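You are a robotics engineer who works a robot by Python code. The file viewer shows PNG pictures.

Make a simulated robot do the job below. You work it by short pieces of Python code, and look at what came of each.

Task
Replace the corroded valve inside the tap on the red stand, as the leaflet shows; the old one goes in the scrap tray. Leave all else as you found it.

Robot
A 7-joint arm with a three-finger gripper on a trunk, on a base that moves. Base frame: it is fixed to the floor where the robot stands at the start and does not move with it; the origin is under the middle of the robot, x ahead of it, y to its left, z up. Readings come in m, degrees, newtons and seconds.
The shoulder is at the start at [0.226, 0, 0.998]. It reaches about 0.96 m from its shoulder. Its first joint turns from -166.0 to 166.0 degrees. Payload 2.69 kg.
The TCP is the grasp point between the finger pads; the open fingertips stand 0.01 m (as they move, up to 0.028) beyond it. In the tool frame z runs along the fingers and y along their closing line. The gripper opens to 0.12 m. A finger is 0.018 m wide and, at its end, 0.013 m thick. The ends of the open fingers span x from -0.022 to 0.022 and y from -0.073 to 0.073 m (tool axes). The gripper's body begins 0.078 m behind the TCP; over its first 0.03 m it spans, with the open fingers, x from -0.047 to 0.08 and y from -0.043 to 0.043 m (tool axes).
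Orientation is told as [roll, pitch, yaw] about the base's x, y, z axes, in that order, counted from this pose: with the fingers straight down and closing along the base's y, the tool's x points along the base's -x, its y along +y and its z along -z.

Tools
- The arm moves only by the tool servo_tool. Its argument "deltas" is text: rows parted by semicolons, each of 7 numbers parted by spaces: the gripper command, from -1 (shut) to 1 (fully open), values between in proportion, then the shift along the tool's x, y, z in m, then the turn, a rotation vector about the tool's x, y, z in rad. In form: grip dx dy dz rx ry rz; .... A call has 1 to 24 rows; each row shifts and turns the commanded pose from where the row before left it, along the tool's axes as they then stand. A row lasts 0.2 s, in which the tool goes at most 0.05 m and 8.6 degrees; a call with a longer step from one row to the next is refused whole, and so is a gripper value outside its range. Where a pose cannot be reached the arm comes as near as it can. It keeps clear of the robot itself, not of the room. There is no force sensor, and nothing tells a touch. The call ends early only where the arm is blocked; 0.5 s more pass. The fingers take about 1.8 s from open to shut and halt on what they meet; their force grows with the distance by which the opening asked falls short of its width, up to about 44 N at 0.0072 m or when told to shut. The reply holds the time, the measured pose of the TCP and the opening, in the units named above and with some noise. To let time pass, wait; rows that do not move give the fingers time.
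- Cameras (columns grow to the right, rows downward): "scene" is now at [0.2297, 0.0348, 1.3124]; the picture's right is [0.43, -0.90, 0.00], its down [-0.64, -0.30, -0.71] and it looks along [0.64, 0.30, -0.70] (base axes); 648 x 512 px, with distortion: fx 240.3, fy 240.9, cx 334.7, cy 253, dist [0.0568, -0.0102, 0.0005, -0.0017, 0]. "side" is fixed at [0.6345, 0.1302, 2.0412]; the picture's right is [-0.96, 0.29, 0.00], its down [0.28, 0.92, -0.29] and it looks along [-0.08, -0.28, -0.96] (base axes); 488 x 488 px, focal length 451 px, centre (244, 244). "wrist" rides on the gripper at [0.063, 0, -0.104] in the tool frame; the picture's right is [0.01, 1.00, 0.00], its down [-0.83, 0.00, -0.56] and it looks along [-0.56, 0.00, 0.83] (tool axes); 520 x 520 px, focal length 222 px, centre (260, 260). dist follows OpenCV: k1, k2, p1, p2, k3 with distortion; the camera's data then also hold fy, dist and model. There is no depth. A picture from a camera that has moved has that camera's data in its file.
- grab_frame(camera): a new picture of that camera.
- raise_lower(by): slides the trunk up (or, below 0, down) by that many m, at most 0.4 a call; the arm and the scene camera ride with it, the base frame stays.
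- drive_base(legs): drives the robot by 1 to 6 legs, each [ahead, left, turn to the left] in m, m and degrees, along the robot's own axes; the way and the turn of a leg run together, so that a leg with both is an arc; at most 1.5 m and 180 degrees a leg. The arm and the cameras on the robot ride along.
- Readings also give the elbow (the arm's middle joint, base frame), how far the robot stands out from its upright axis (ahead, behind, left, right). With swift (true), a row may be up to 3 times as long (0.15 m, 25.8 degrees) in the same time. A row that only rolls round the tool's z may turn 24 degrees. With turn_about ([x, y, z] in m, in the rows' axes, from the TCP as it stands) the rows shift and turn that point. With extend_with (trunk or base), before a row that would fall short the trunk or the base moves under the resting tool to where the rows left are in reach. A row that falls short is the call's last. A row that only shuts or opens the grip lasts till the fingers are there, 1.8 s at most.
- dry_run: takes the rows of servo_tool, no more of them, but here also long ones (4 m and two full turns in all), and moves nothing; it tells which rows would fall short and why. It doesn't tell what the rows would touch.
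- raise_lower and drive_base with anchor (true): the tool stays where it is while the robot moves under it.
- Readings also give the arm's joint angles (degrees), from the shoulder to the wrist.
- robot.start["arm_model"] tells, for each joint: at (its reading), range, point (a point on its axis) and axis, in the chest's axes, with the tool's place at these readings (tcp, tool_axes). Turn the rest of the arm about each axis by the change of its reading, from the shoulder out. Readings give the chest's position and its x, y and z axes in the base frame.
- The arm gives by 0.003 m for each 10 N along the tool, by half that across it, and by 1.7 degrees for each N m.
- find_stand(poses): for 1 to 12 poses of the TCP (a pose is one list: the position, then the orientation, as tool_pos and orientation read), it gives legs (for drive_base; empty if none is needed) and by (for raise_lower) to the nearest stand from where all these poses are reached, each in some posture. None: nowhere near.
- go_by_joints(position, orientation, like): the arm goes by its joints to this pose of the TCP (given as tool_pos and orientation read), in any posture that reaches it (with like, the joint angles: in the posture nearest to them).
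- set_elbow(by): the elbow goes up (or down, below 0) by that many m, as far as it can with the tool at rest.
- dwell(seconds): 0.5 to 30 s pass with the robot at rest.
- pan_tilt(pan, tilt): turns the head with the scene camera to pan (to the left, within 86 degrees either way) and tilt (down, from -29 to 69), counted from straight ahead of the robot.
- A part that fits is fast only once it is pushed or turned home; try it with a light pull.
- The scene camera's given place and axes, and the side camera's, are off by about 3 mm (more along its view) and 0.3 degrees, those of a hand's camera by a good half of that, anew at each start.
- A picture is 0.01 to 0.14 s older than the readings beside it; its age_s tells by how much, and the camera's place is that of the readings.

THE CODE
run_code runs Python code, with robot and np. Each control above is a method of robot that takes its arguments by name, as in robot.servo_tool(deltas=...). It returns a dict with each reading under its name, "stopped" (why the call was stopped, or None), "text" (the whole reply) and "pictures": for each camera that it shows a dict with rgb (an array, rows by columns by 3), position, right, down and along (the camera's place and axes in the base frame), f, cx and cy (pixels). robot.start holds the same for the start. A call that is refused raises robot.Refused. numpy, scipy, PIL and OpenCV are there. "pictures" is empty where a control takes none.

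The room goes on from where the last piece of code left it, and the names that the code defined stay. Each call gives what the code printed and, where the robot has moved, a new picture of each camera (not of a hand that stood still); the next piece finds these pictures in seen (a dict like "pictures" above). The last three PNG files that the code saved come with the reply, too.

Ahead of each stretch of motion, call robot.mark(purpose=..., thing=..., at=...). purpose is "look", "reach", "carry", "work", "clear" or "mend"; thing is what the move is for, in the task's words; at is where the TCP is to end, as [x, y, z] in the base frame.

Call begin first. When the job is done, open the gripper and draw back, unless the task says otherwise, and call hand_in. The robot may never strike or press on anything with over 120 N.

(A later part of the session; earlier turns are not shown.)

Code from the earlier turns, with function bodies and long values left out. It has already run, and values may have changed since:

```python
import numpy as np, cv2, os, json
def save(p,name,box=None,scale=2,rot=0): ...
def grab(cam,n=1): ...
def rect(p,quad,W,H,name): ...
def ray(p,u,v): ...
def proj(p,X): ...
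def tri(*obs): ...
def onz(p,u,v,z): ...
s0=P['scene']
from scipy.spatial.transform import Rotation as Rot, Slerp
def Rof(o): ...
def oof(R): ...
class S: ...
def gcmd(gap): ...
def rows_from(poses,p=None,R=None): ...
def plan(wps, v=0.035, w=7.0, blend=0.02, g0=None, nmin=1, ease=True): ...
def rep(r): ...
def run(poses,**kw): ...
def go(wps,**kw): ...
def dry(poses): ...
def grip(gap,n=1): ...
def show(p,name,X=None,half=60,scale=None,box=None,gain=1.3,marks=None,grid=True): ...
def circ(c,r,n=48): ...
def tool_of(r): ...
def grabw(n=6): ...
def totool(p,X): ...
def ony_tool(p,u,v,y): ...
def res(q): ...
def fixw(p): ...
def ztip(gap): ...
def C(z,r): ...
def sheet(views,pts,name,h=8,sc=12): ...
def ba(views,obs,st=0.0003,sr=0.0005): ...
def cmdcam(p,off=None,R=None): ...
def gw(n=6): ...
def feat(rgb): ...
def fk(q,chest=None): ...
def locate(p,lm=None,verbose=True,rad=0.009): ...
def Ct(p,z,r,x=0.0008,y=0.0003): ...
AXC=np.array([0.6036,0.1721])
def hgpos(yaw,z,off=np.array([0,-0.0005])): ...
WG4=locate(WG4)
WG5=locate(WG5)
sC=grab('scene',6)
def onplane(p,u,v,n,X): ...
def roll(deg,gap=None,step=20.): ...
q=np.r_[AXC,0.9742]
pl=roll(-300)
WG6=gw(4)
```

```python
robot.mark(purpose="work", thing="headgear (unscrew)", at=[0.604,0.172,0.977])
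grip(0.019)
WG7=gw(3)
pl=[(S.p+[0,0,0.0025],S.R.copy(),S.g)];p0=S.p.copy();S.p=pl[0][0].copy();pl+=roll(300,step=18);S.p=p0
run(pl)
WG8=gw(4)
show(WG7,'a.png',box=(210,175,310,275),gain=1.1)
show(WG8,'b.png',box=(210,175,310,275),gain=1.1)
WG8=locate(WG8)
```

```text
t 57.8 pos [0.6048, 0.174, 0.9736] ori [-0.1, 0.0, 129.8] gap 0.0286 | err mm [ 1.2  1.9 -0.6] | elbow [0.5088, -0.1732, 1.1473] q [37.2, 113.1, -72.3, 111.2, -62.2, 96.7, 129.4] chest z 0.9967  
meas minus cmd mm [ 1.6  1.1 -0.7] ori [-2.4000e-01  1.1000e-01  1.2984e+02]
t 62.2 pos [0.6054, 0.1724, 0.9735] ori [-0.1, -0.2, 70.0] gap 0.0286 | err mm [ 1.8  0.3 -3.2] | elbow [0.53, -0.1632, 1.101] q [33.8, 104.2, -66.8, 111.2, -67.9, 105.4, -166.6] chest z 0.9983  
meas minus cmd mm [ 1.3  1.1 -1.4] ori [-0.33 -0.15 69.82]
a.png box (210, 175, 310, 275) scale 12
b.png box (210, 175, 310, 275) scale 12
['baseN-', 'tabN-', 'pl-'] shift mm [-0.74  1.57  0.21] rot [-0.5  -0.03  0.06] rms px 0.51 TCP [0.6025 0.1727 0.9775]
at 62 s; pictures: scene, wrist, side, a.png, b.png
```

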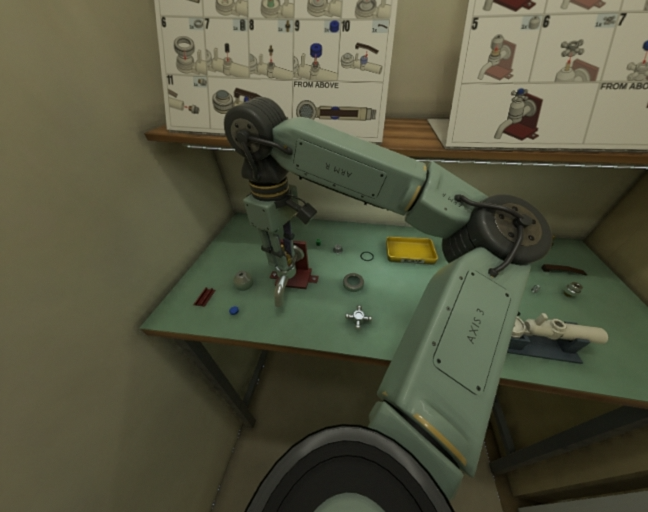

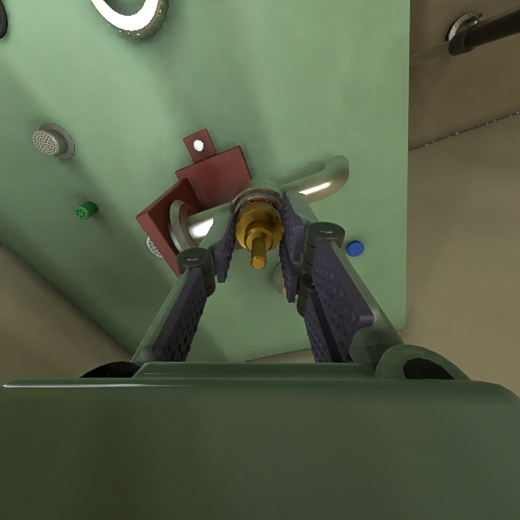

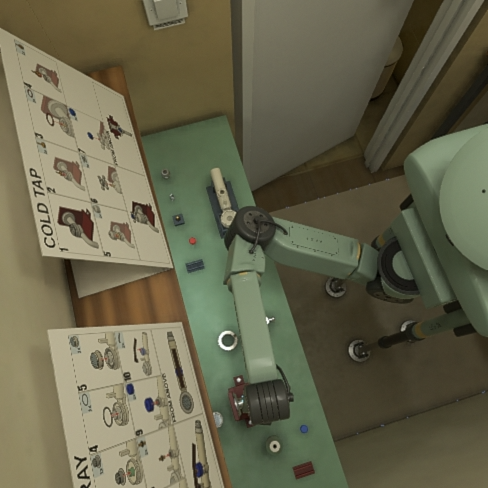

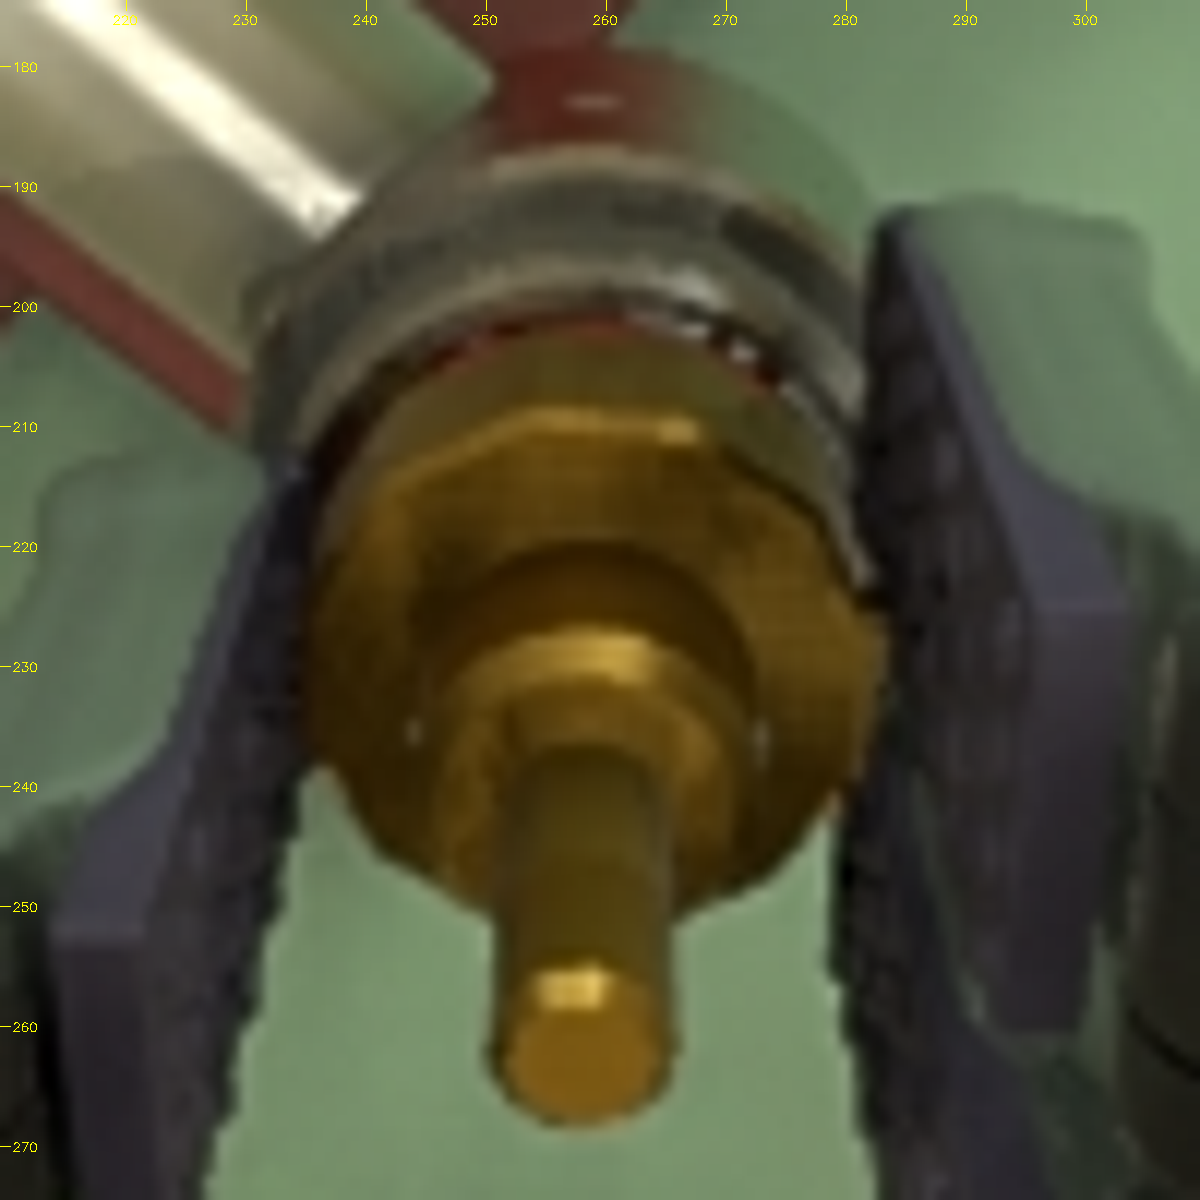

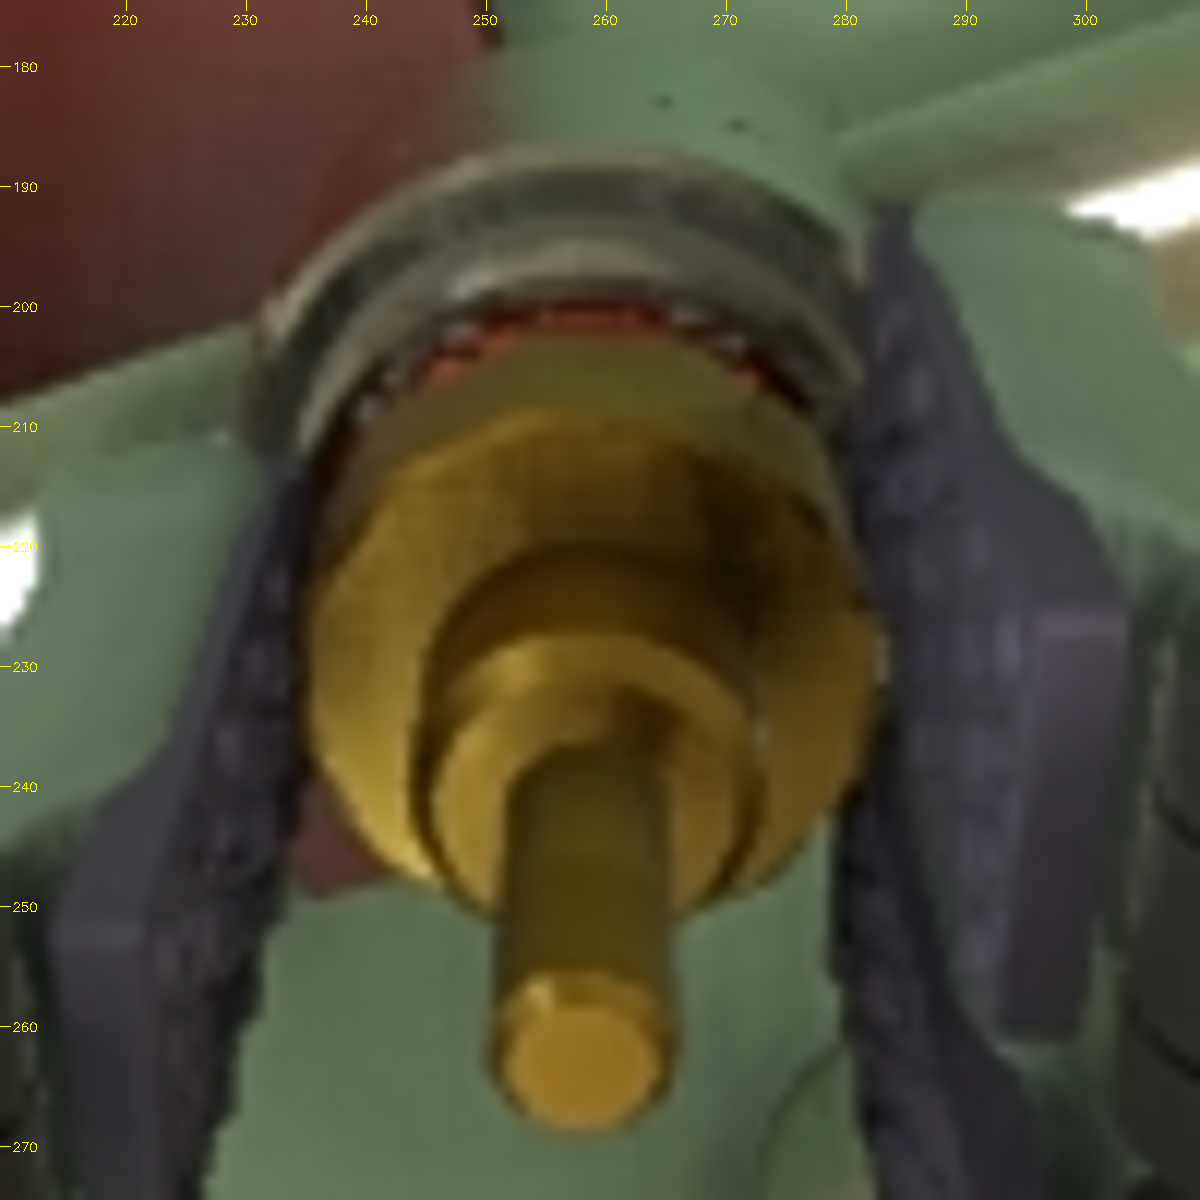

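```python
robot.mark(purpose="work", thing="headgear (try to lift it)", at=[0.604,0.172,0.981])
go([(S.p+[0,0,0.004],)],v=0.003)
WG9=gw(4)
show(WG9,'a.png',box=(210,175,310,275),gain=1.1)
WG9=locate(WG9)
```

```text
t 62.6 pos [0.6054, 0.1725, 0.9736] ori [-0.1, -0.1, 70.0] gap 0.0286 | err mm [ 1.8  0.4 -7.1] | elbow [0.53, -0.1632, 1.101] q [33.8, 104.2, -66.8, 111.1, -67.9, 105.4, -166.6] chest z 0.9981  
meas minus cmd mm [ 1.3  1.2 -5.5] ori [-0.3  -0.12 69.82]
a.png box (210, 175, 310, 275) scale 12
['baseN-', 'tabN-', 'pl-'] shift mm [-0.9   0.94 -1.67] rot [-0.24 -0.03  0.06] rms px 0.98 TCP [0.6023 0.172  0.9796]
at 63 s; pictures: scene, wrist, side, a.png
```

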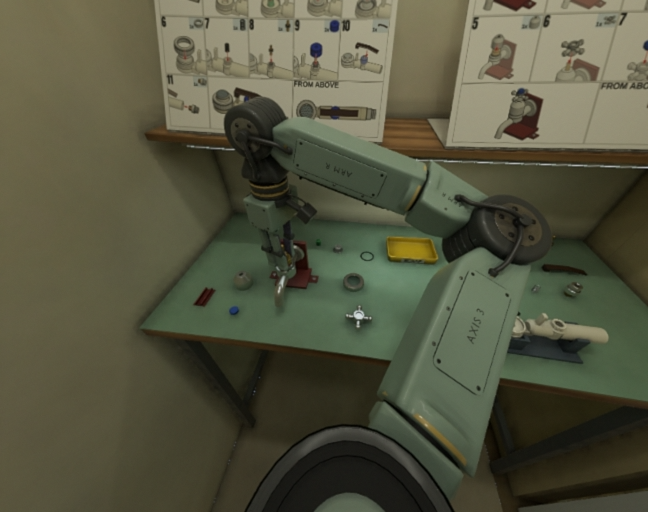

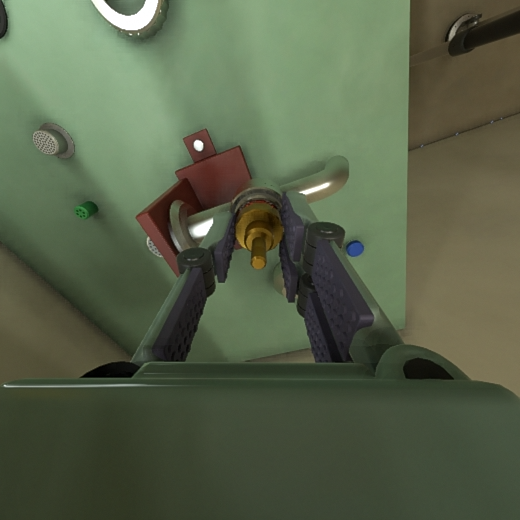

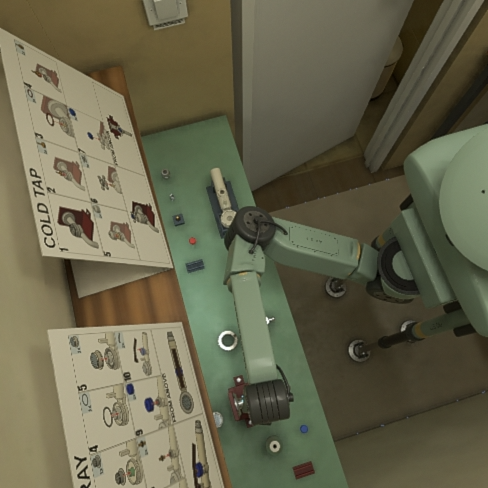

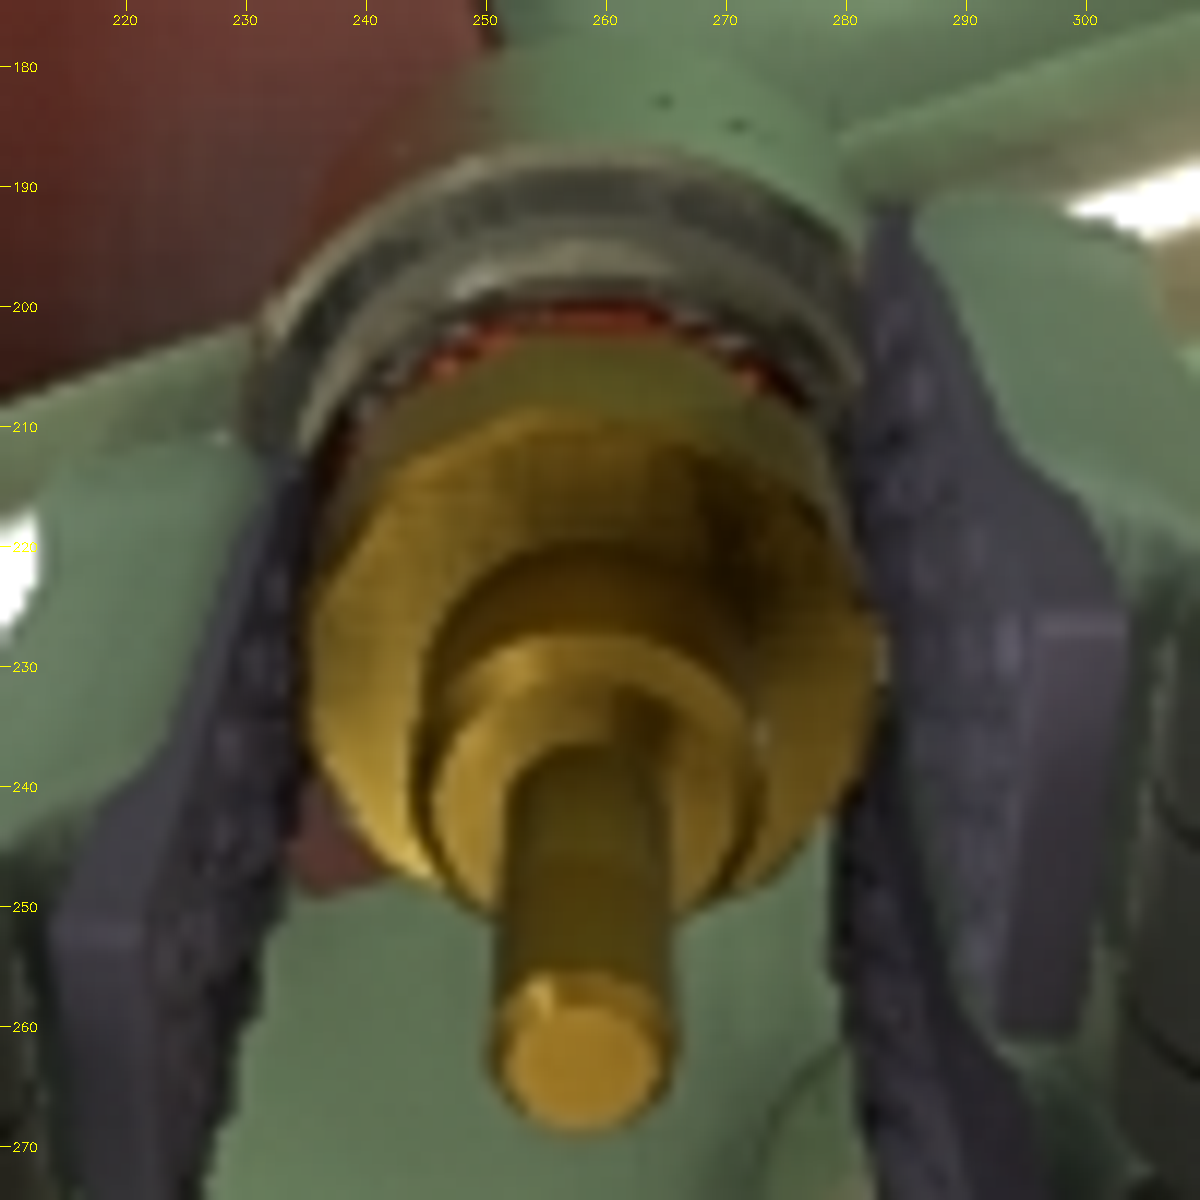

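```python
robot.mark(purpose="work", thing="headgear (new hold to unscrew)", at=[0.604,0.172,0.976])
AXC=np.array([0.6036,0.1724])
q=np.r_[AXC,0.976]
run([(q,S.R.copy(),S.g),(q,S.R.copy(),gcmd(0.032)),(q,S.R.copy(),gcmd(0.041)),(q,S.R.copy(),gcmd(0.041))])
run(roll(-300))
robot.mark(purpose="work", thing="headgear (unscrew)", at=[0.604,0.172,0.98])
grip(0.019)
WG10=gw(3)
pl=[(S.p+[0,0,0.0042],S.R.copy(),S.g)];p0=S.p.copy();S.p=pl[0][0].copy();pl+=roll(300,step=18);S.p=p0
run(pl)
WG11=gw(4)
show(WG10,'a.png',box=(210,175,310,275),gain=1.1)
show(WG11,'b.png',box=(210,175,310,275),gain=1.1)
```

```text
t 63.7 pos [0.6037, 0.1744, 0.9763] ori [0.1, 0.2, 70.0] gap 0.0402 | err mm [0.1 2.  0.3] | elbow [0.5346, -0.1621, 1.0999] q [33.5, 104.2, -66.8, 110.8, -67.5, 105.6, -166.6] chest z 0.9984  
t 67.5 pos [0.6033, 0.172, 0.9748] ori [-0.1, -0.1, 129.9] gap 0.0402 | err mm [-0.3 -0.4 -1.2] | elbow [0.5068, -0.1705, 1.1494] q [37.2, 113.2, -72.0, 110.9, -61.9, 97.1, 129.3] chest z 0.9973  
t 68.4 pos [0.6038, 0.1723, 0.9748] ori [-0.1, -0.1, 129.8] gap 0.0292 | err mm [ 0.2 -0.1 -1.2] | elbow [0.5078, -0.1699, 1.1476] q [37.2, 113.2, -72.0, 110.9, -61.9, 97.0, 129.4] chest z 0.9973  
meas minus cmd mm [ 0.9  1.3 -0.1] ori [-3.100e-01 -9.000e-02  1.298e+02]
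t 72.8 pos [0.6056, 0.1726, 0.9766] ori [-0.1, -0.2, 70.1] gap 0.0292 | err mm [ 2.   0.2 -3.6] | elbow [0.5331, -0.1631, 1.0984] q [33.4, 103.7, -66.2, 110.8, -68.0, 106.3, -166.6] chest z 0.9981  
meas minus cmd mm [ 1.1  0.1 -2.4] ori [2.000e-02 5.000e-02 7.013e+01]
a.png box (210, 175, 310, 275) scale 12
b.png box (210, 175, 310, 275) scale 12
at 73 s; pictures: scene, wrist, side, a.png, b.png
```

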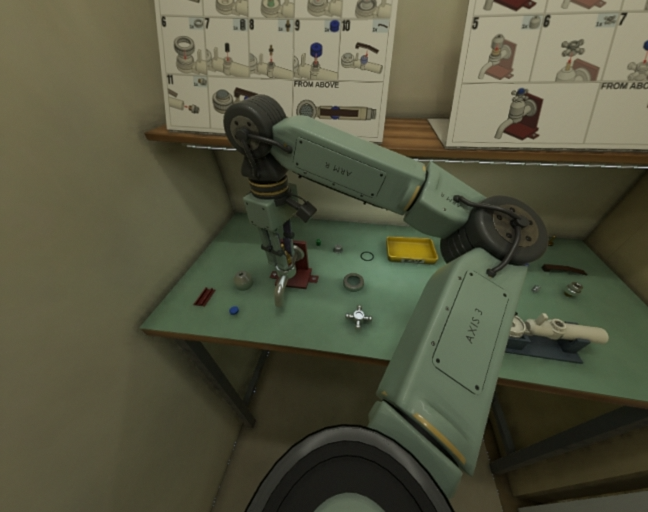

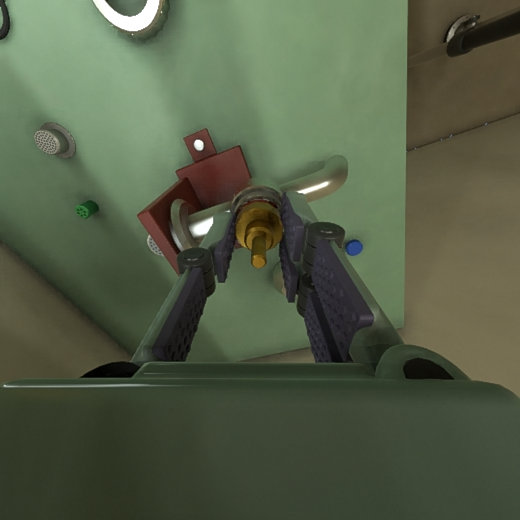

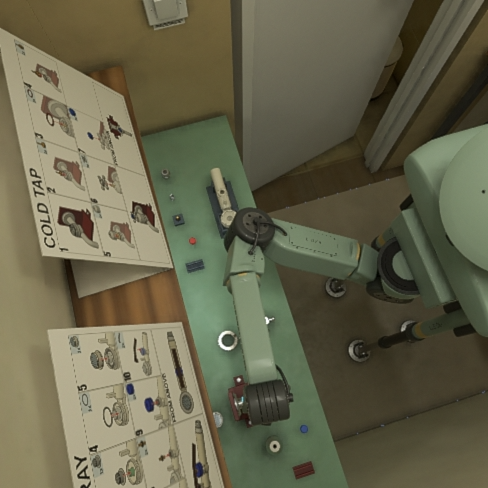

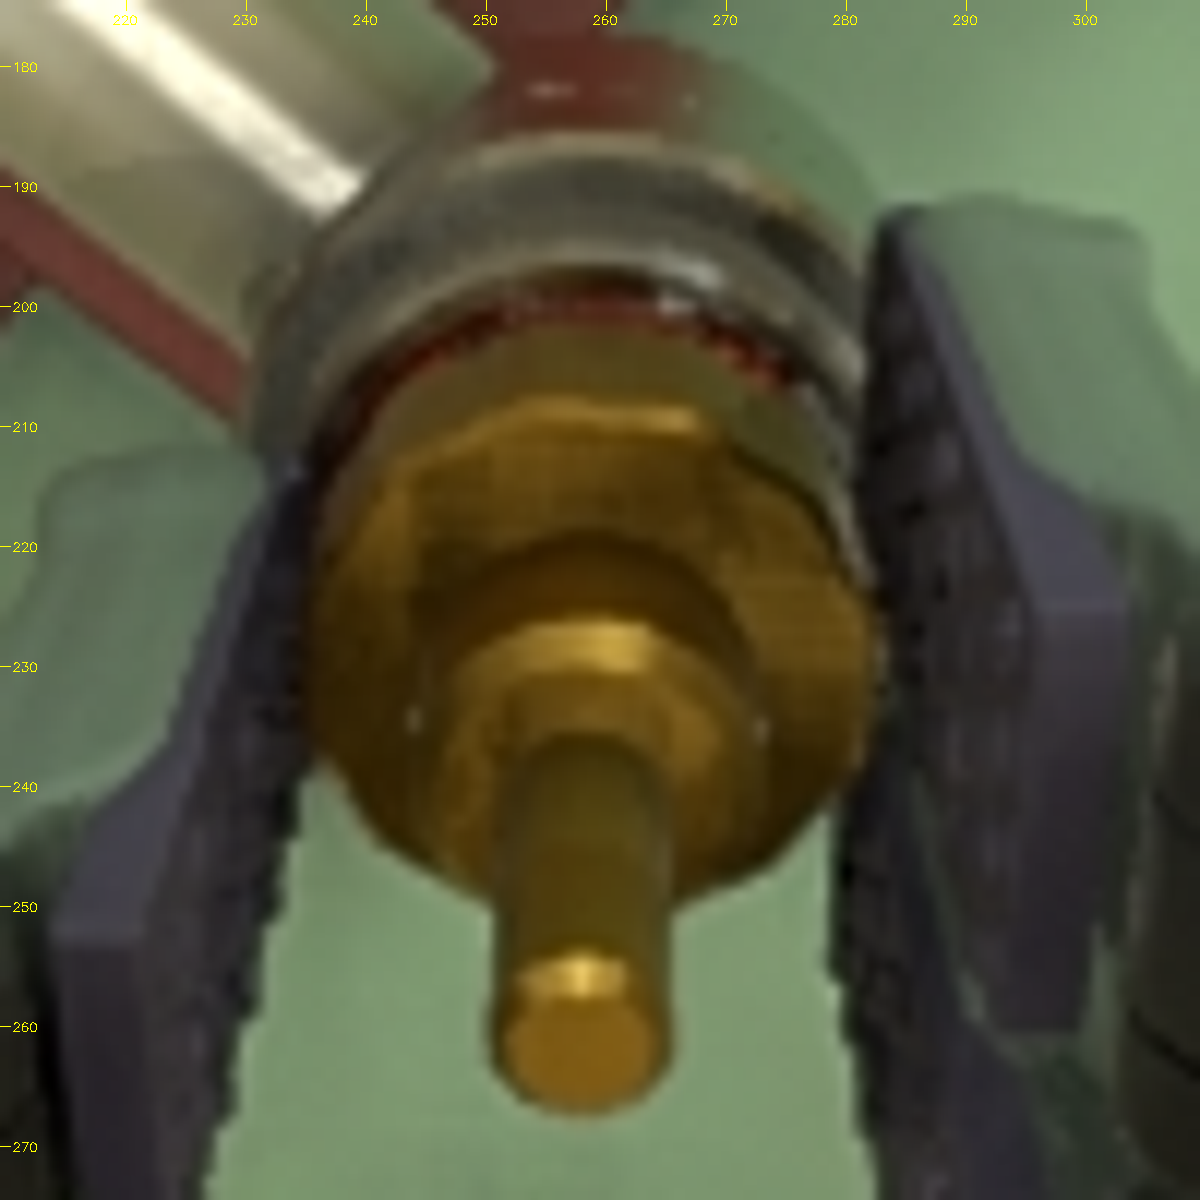

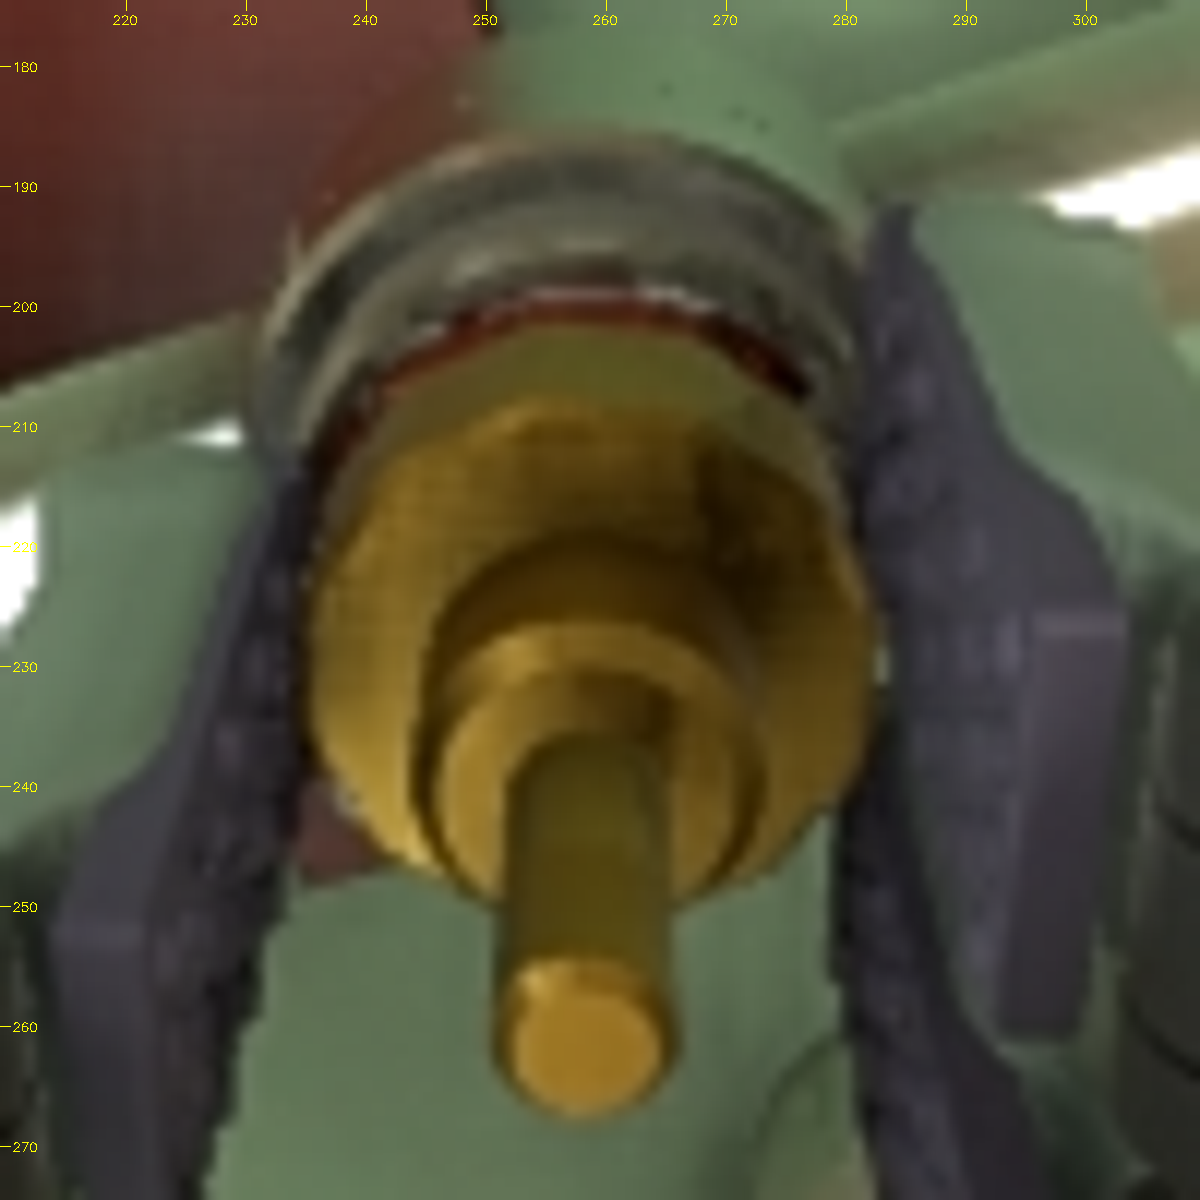

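```python
robot.mark(purpose="work", thing="headgear (new hold to unscrew)", at=[0.604,0.172,0.977])
AXC=np.array([0.6041,0.1723])
q=np.r_[AXC,0.9768]
run([(q,S.R.copy(),S.g),(q,S.R.copy(),gcmd(0.032)),(q,S.R.copy(),gcmd(0.041)),(q,S.R.copy(),gcmd(0.041))])
run(roll(-300))
robot.mark(purpose="work", thing="headgear (unscrew)", at=[0.604,0.172,0.981])
grip(0.019)
WG12=gw(3)
pl=[(S.p+[0,0,0.0045],S.R.copy(),S.g)];p0=S.p.copy();S.p=pl[0][0].copy();pl+=roll(230,step=18);S.p=p0
run(pl)
WG13=locate(gw(4))
show(WG12,'a.png',box=(210,175,310,275),gain=1.1)
show(WG13,'b.png',box=(210,175,310,275),gain=1.1)
```

```text
t 73.8 pos [0.6053, 0.1721, 0.9756] ori [-0.1, -0.1, 69.7] gap 0.0409 | err mm [ 1.2 -0.2 -1.2] | elbow [0.5328, -0.1634, 1.0978] q [33.4, 103.6, -66.4, 110.9, -68.1, 106.2, -166.1] chest z 0.9982  
t 77.6 pos [0.604, 0.1724, 0.9769] ori [-0.1, -0.1, 129.8] gap 0.0409 | err mm [-0.1  0.1  0.1] | elbow [0.5053, -0.1703, 1.1481] q [37.2, 113.1, -72.1, 110.7, -61.8, 97.1, 129.4] chest z 0.9984  
t 78.6 pos [0.6045, 0.1723, 0.9765] ori [-0.1, -0.1, 129.8] gap 0.0286 | err mm [ 0.4  0.  -0.3] | elbow [0.5053, -0.1703, 1.1481] q [37.2, 113.2, -72.1, 110.7, -61.8, 97.0, 129.3] chest z 0.9983  
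meas minus cmd mm [-0.1  1.2  0.1] ori [-6.0000e-02 -1.3000e-01  1.2969e+02]
t 82.2 pos [0.6054, 0.1724, 0.9786] ori [-0.3, 0.2, -0.1] gap 0.0286 | err mm [ 1.3  0.1 -2.7] | elbow [0.5245, -0.1639, 1.1175] q [34.7, 107.2, -68.4, 110.6, -65.7, 103.3, -97.9] chest z 0.9988  
meas minus cmd mm [ 0.5 -0.7 -2.6] ori [-0.33  0.06 -0.07]
['baseN-', 'tabN-', 'rackN-', 'rackF-', 'oring', 'pl-'] shift mm [ 0.29 -0.74 -2.52] rot [ 0.12  0.04 -0.13] rms px 0.25 TCP [0.604  0.1706 0.9794]
a.png box (210, 175, 310, 275) scale 12
b.png box (210, 175, 310, 275) scale 12
at 82 s; pictures: scene, wrist, side, a.png, b.png
```

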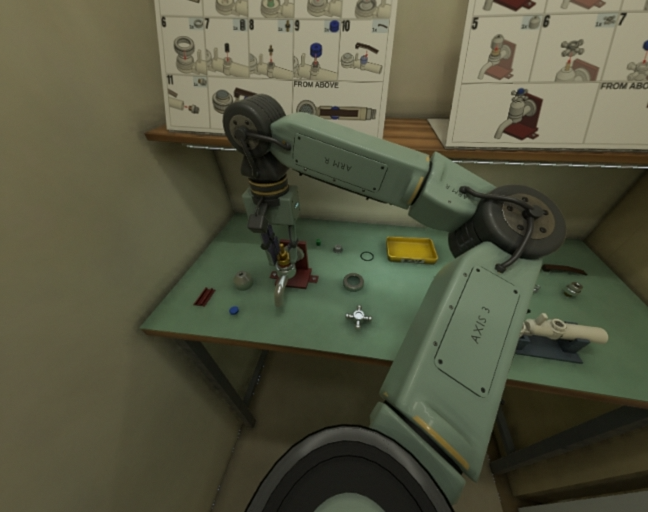

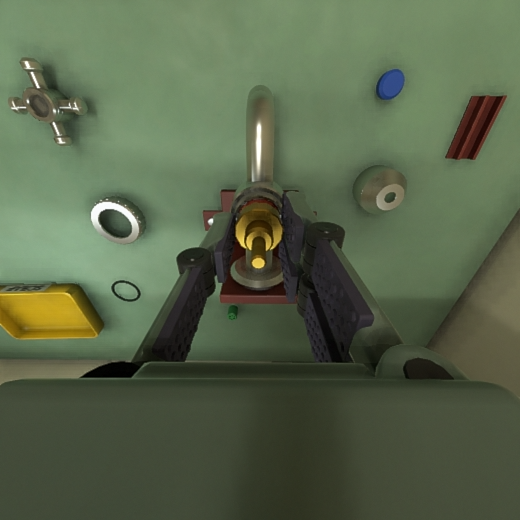

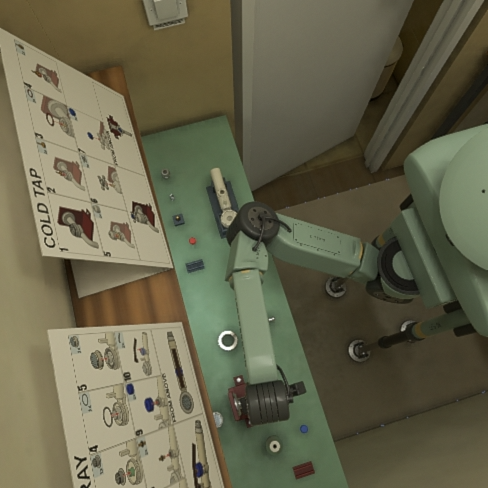

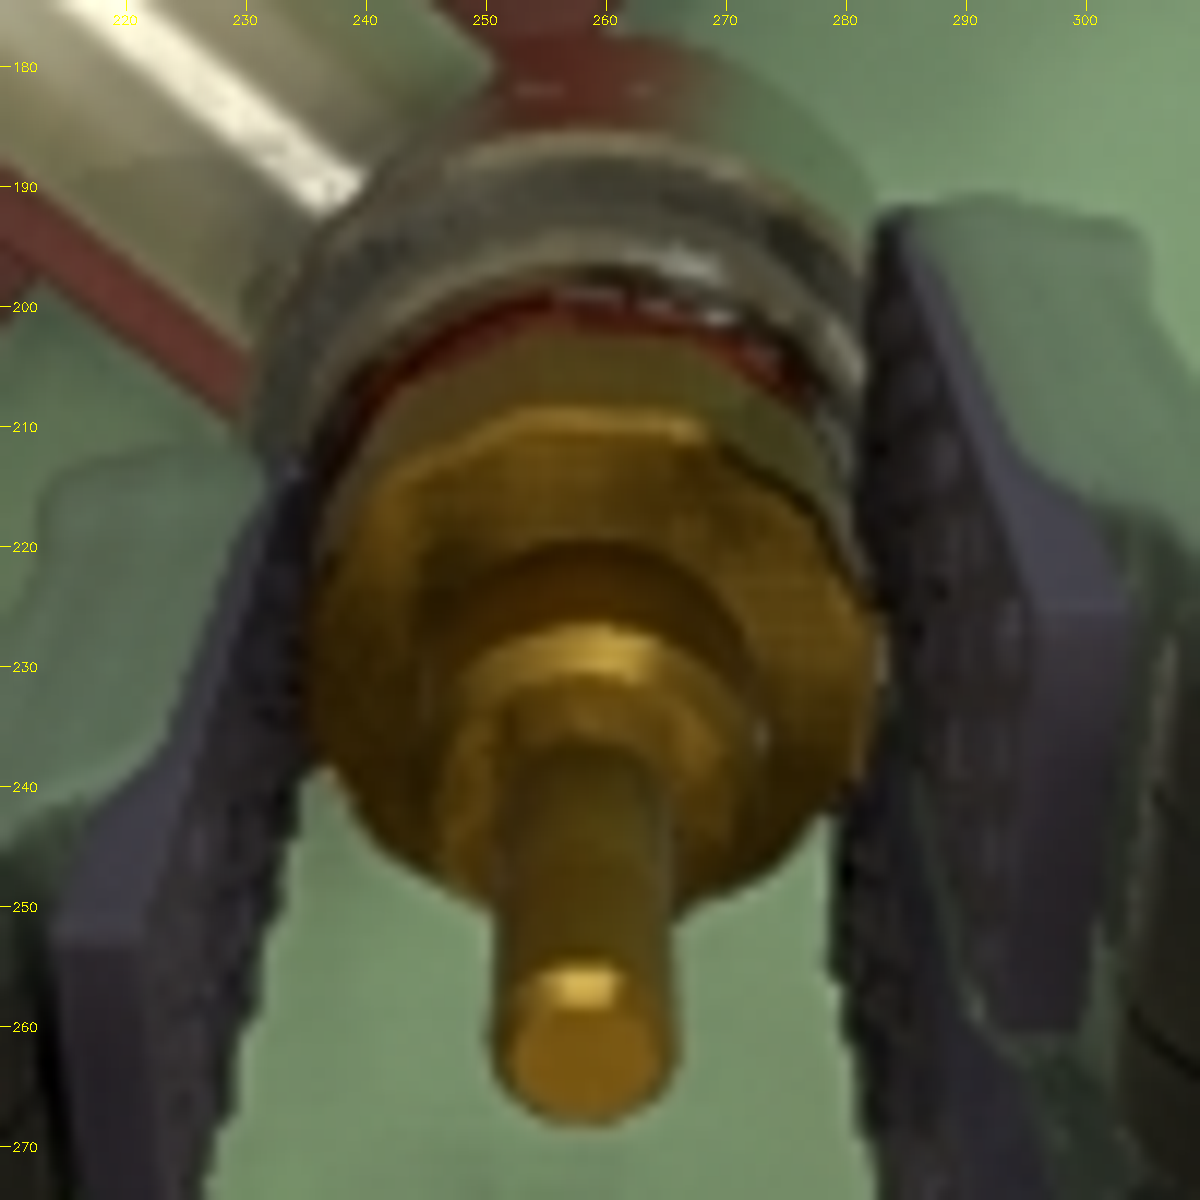

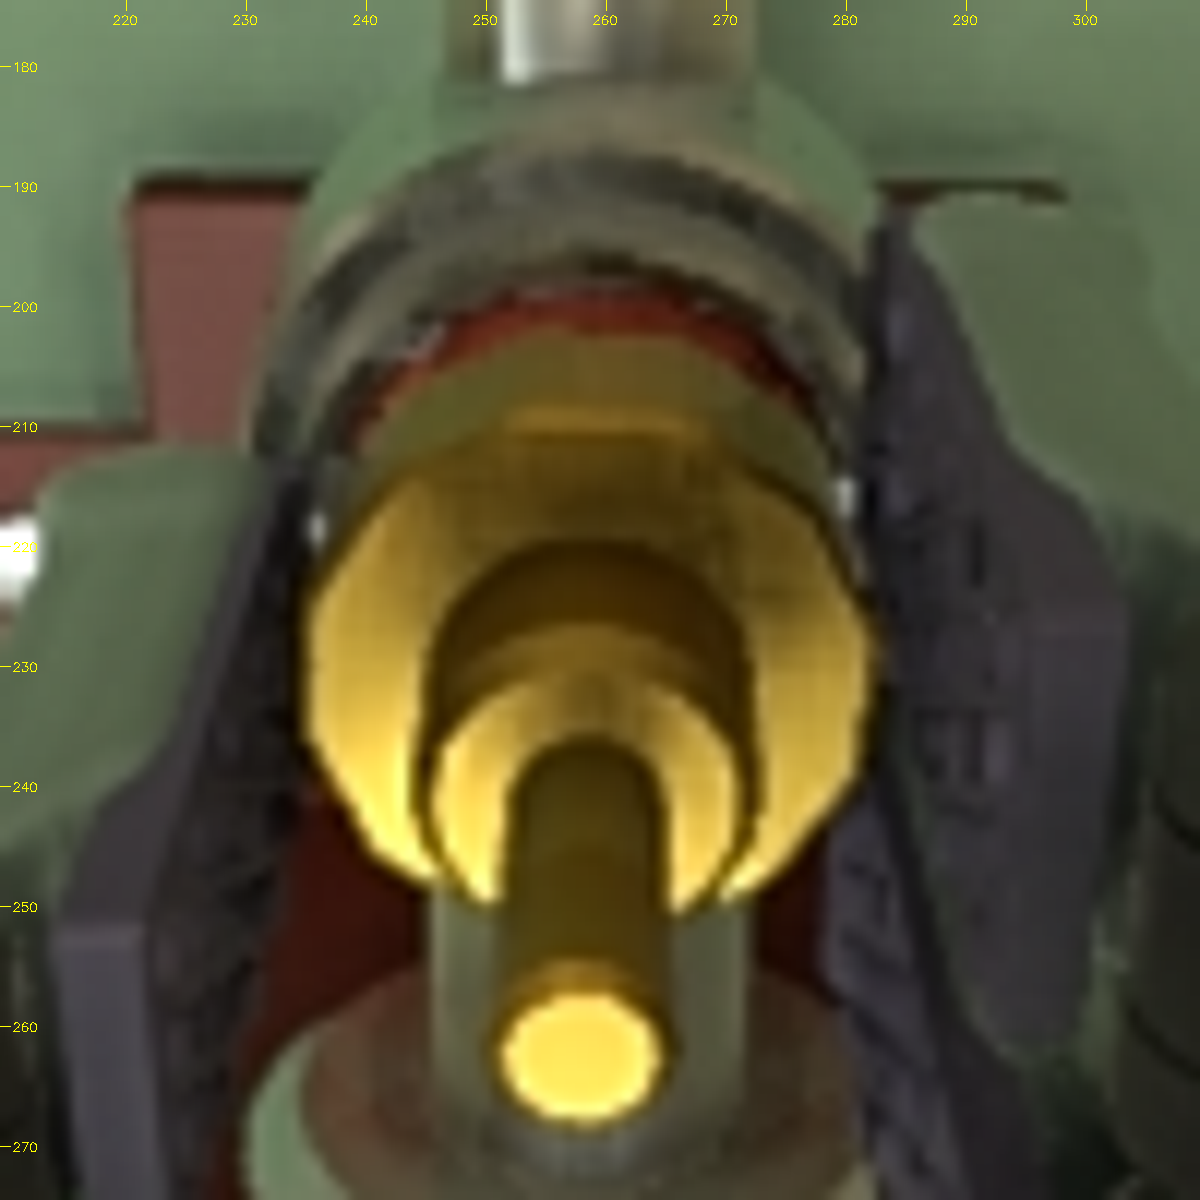

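```python
pl=[(S.p+[0,0,0.001],S.R.copy(),S.g)];p0=S.p.copy();S.p=pl[0][0].copy();pl+=roll(70,step=18);S.p=p0
run(pl)
WG14=gw(4)
show(WG14,'b.png',box=(210,175,310,275),gain=1.1)
```

```text
t 83.9 pos [0.6057, 0.1729, 0.9791] ori [-0.1, 0.1, 69.7] gap 0.0286 | err mm [ 1.6  0.6 -3.2] | elbow [0.5322, -0.1626, 1.0966] q [33.2, 104.1, -66.1, 110.3, -67.7, 106.7, -166.3] chest z 0.9969  
meas minus cmd mm [ 0.9  0.5 -4.9] ori [-3.000e-02  2.700e-01  6.977e+01]
b.png box (210, 175, 310, 275) scale 12
at 84 s; pictures: scene, wrist, side, b.png
```

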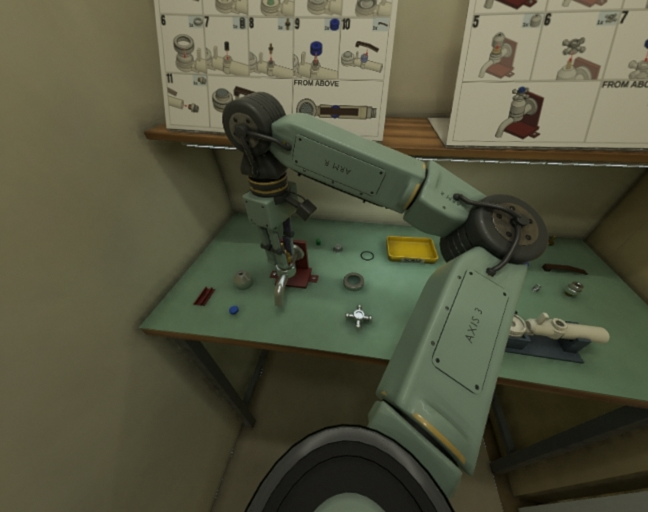

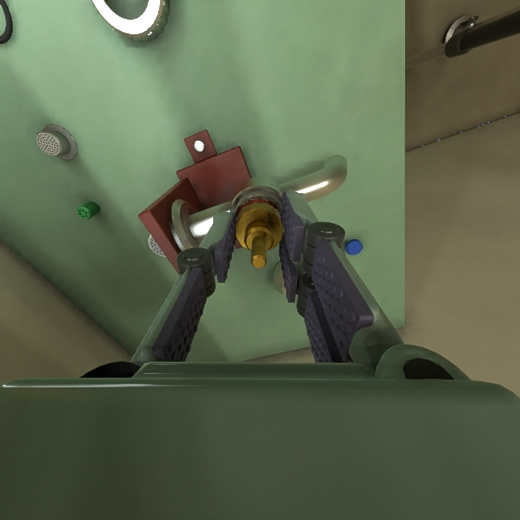

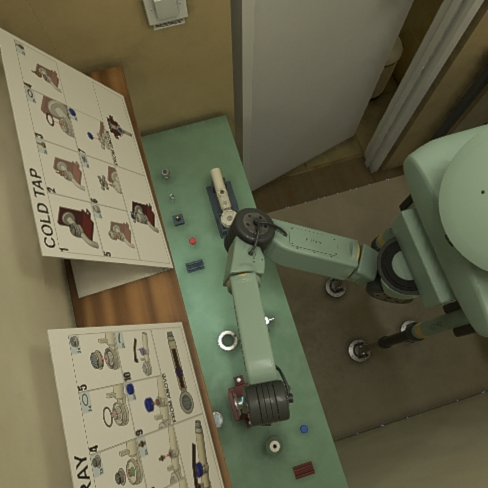

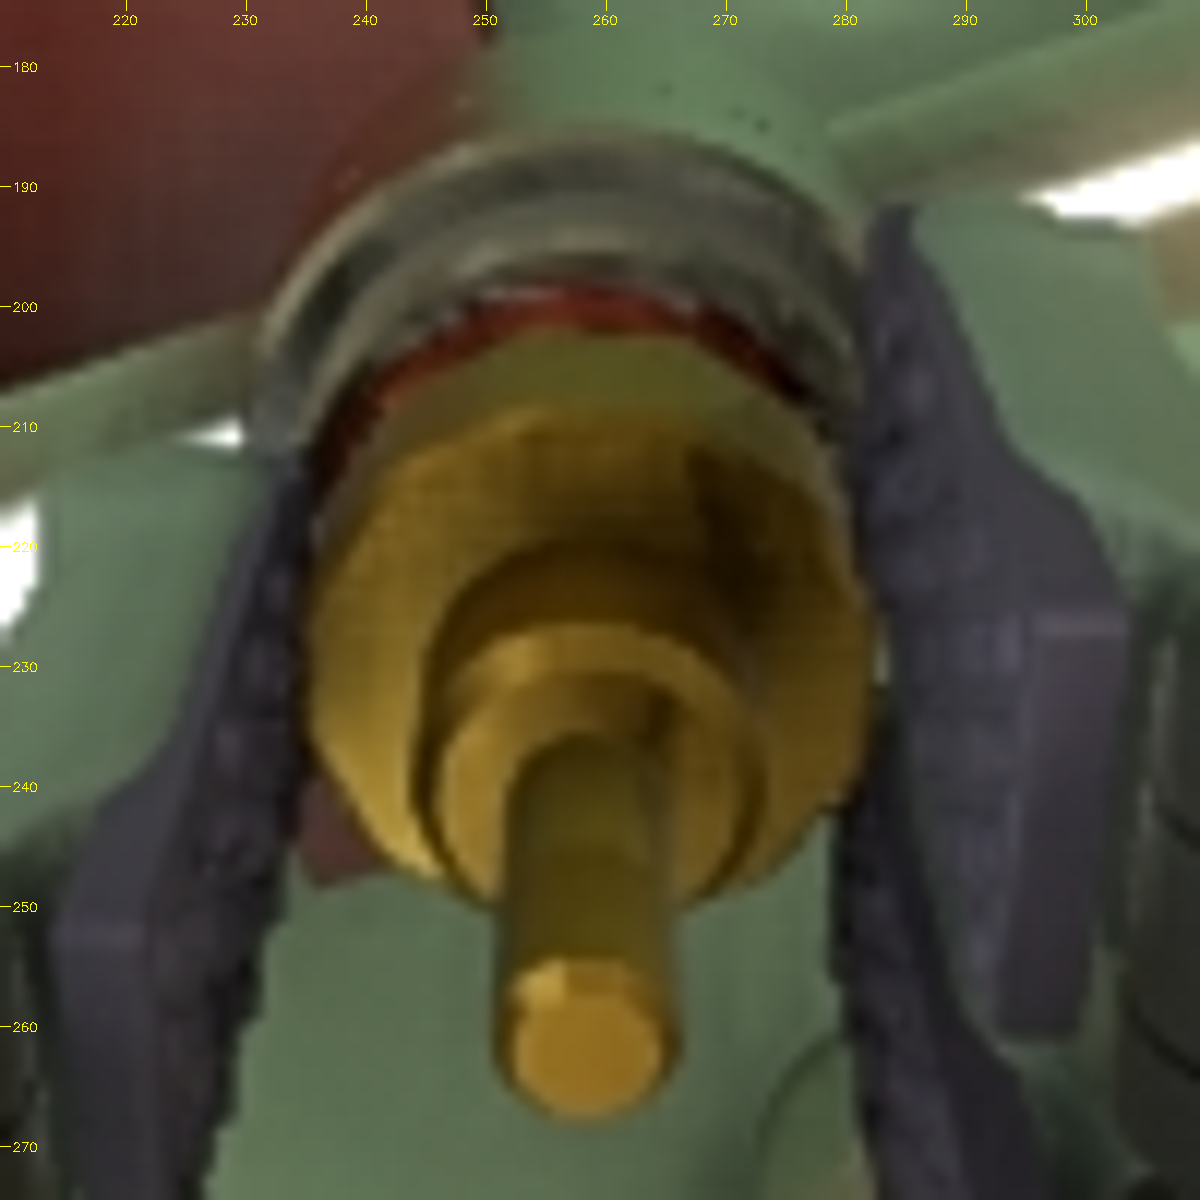

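```python
robot.mark(purpose="work", thing="headgear (new hold to unscrew)", at=[0.604,0.172,0.978])
q=np.r_[AXC,0.9783]
run([(q,S.R.copy(),S.g),(q,S.R.copy(),gcmd(0.032)),(q,S.R.copy(),gcmd(0.041)),(q,S.R.copy(),gcmd(0.041))])
run(roll(-300))
robot.mark(purpose="work", thing="headgear (unscrew)", at=[0.604,0.172,0.983])
grip(0.019)
WG15=gw(3)
pl=[(S.p+[0,0,0.005],S.R.copy(),S.g)];p0=S.p.copy();S.p=pl[0][0].copy();pl+=roll(230,step=18);S.p=p0
run(pl)
WG16=locate(gw(4))
show(WG15,'a.png',box=(210,175,310,275),gain=1.1)
show(WG16,'b.png',box=(210,175,310,275),gain=1.1)
```

```text
t 84.9 pos [0.6053, 0.1712, 0.9766] ori [-0.1, 0.0, 69.8] gap 0.0412 | err mm [ 1.2 -1.1 -1.7] | elbow [0.5344, -0.1642, 1.0977] q [33.2, 103.9, -66.2, 110.4, -67.8, 106.6, -166.4] chest z 0.997  
t 88.8 pos [0.6041, 0.1718, 0.9769] ori [-0.1, 0.0, 129.5] gap 0.0412 | err mm [ 0.  -0.5 -1.4] | elbow [0.5092, -0.1706, 1.1491] q [37.0, 113.0, -71.8, 110.5, -61.9, 97.6, 129.7] chest z 0.9977  
t 89.7 pos [0.6052, 0.1723, 0.9769] ori [-0.1, 0.0, 129.6] gap 0.0287 | err mm [ 1.1  0.  -1.4] | elbow [0.5051, -0.1693, 1.1466] q [37.0, 113.0, -71.8, 110.6, -62.0, 97.5, 129.5] chest z 0.9976  
meas minus cmd mm [ 0.7  0.7 -1.8] ori [-1.6000e-01  9.0000e-02  1.2961e+02]
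t 93.3 pos [0.6042, 0.171, 0.978] ori [-0.1, 0.3, 0.1] gap 0.0287 | err mm [ 0.1 -1.3 -5.3] | elbow [0.5241, -0.167, 1.1193] q [34.7, 107.3, -68.2, 110.2, -65.3, 103.4, -98.3] chest z 0.9977  
meas minus cmd mm [ 0.7  0.7 -2.6] ori [-0.05  0.48  0.04]
['baseN-', 'tabN-', 'rackN-', 'rackF-', 'oring', 'pl-'] shift mm [ 0.43 -0.89 -3.86] rot [ 0.01  0.02 -0.03] rms px 0.15 TCP [0.6041 0.1704 0.98  ]
a.png box (210, 175, 310, 275) scale 12
b.png box (210, 175, 310, 275) scale 12
at 93 s; pictures: scene, wrist, side, a.png, b.png
```

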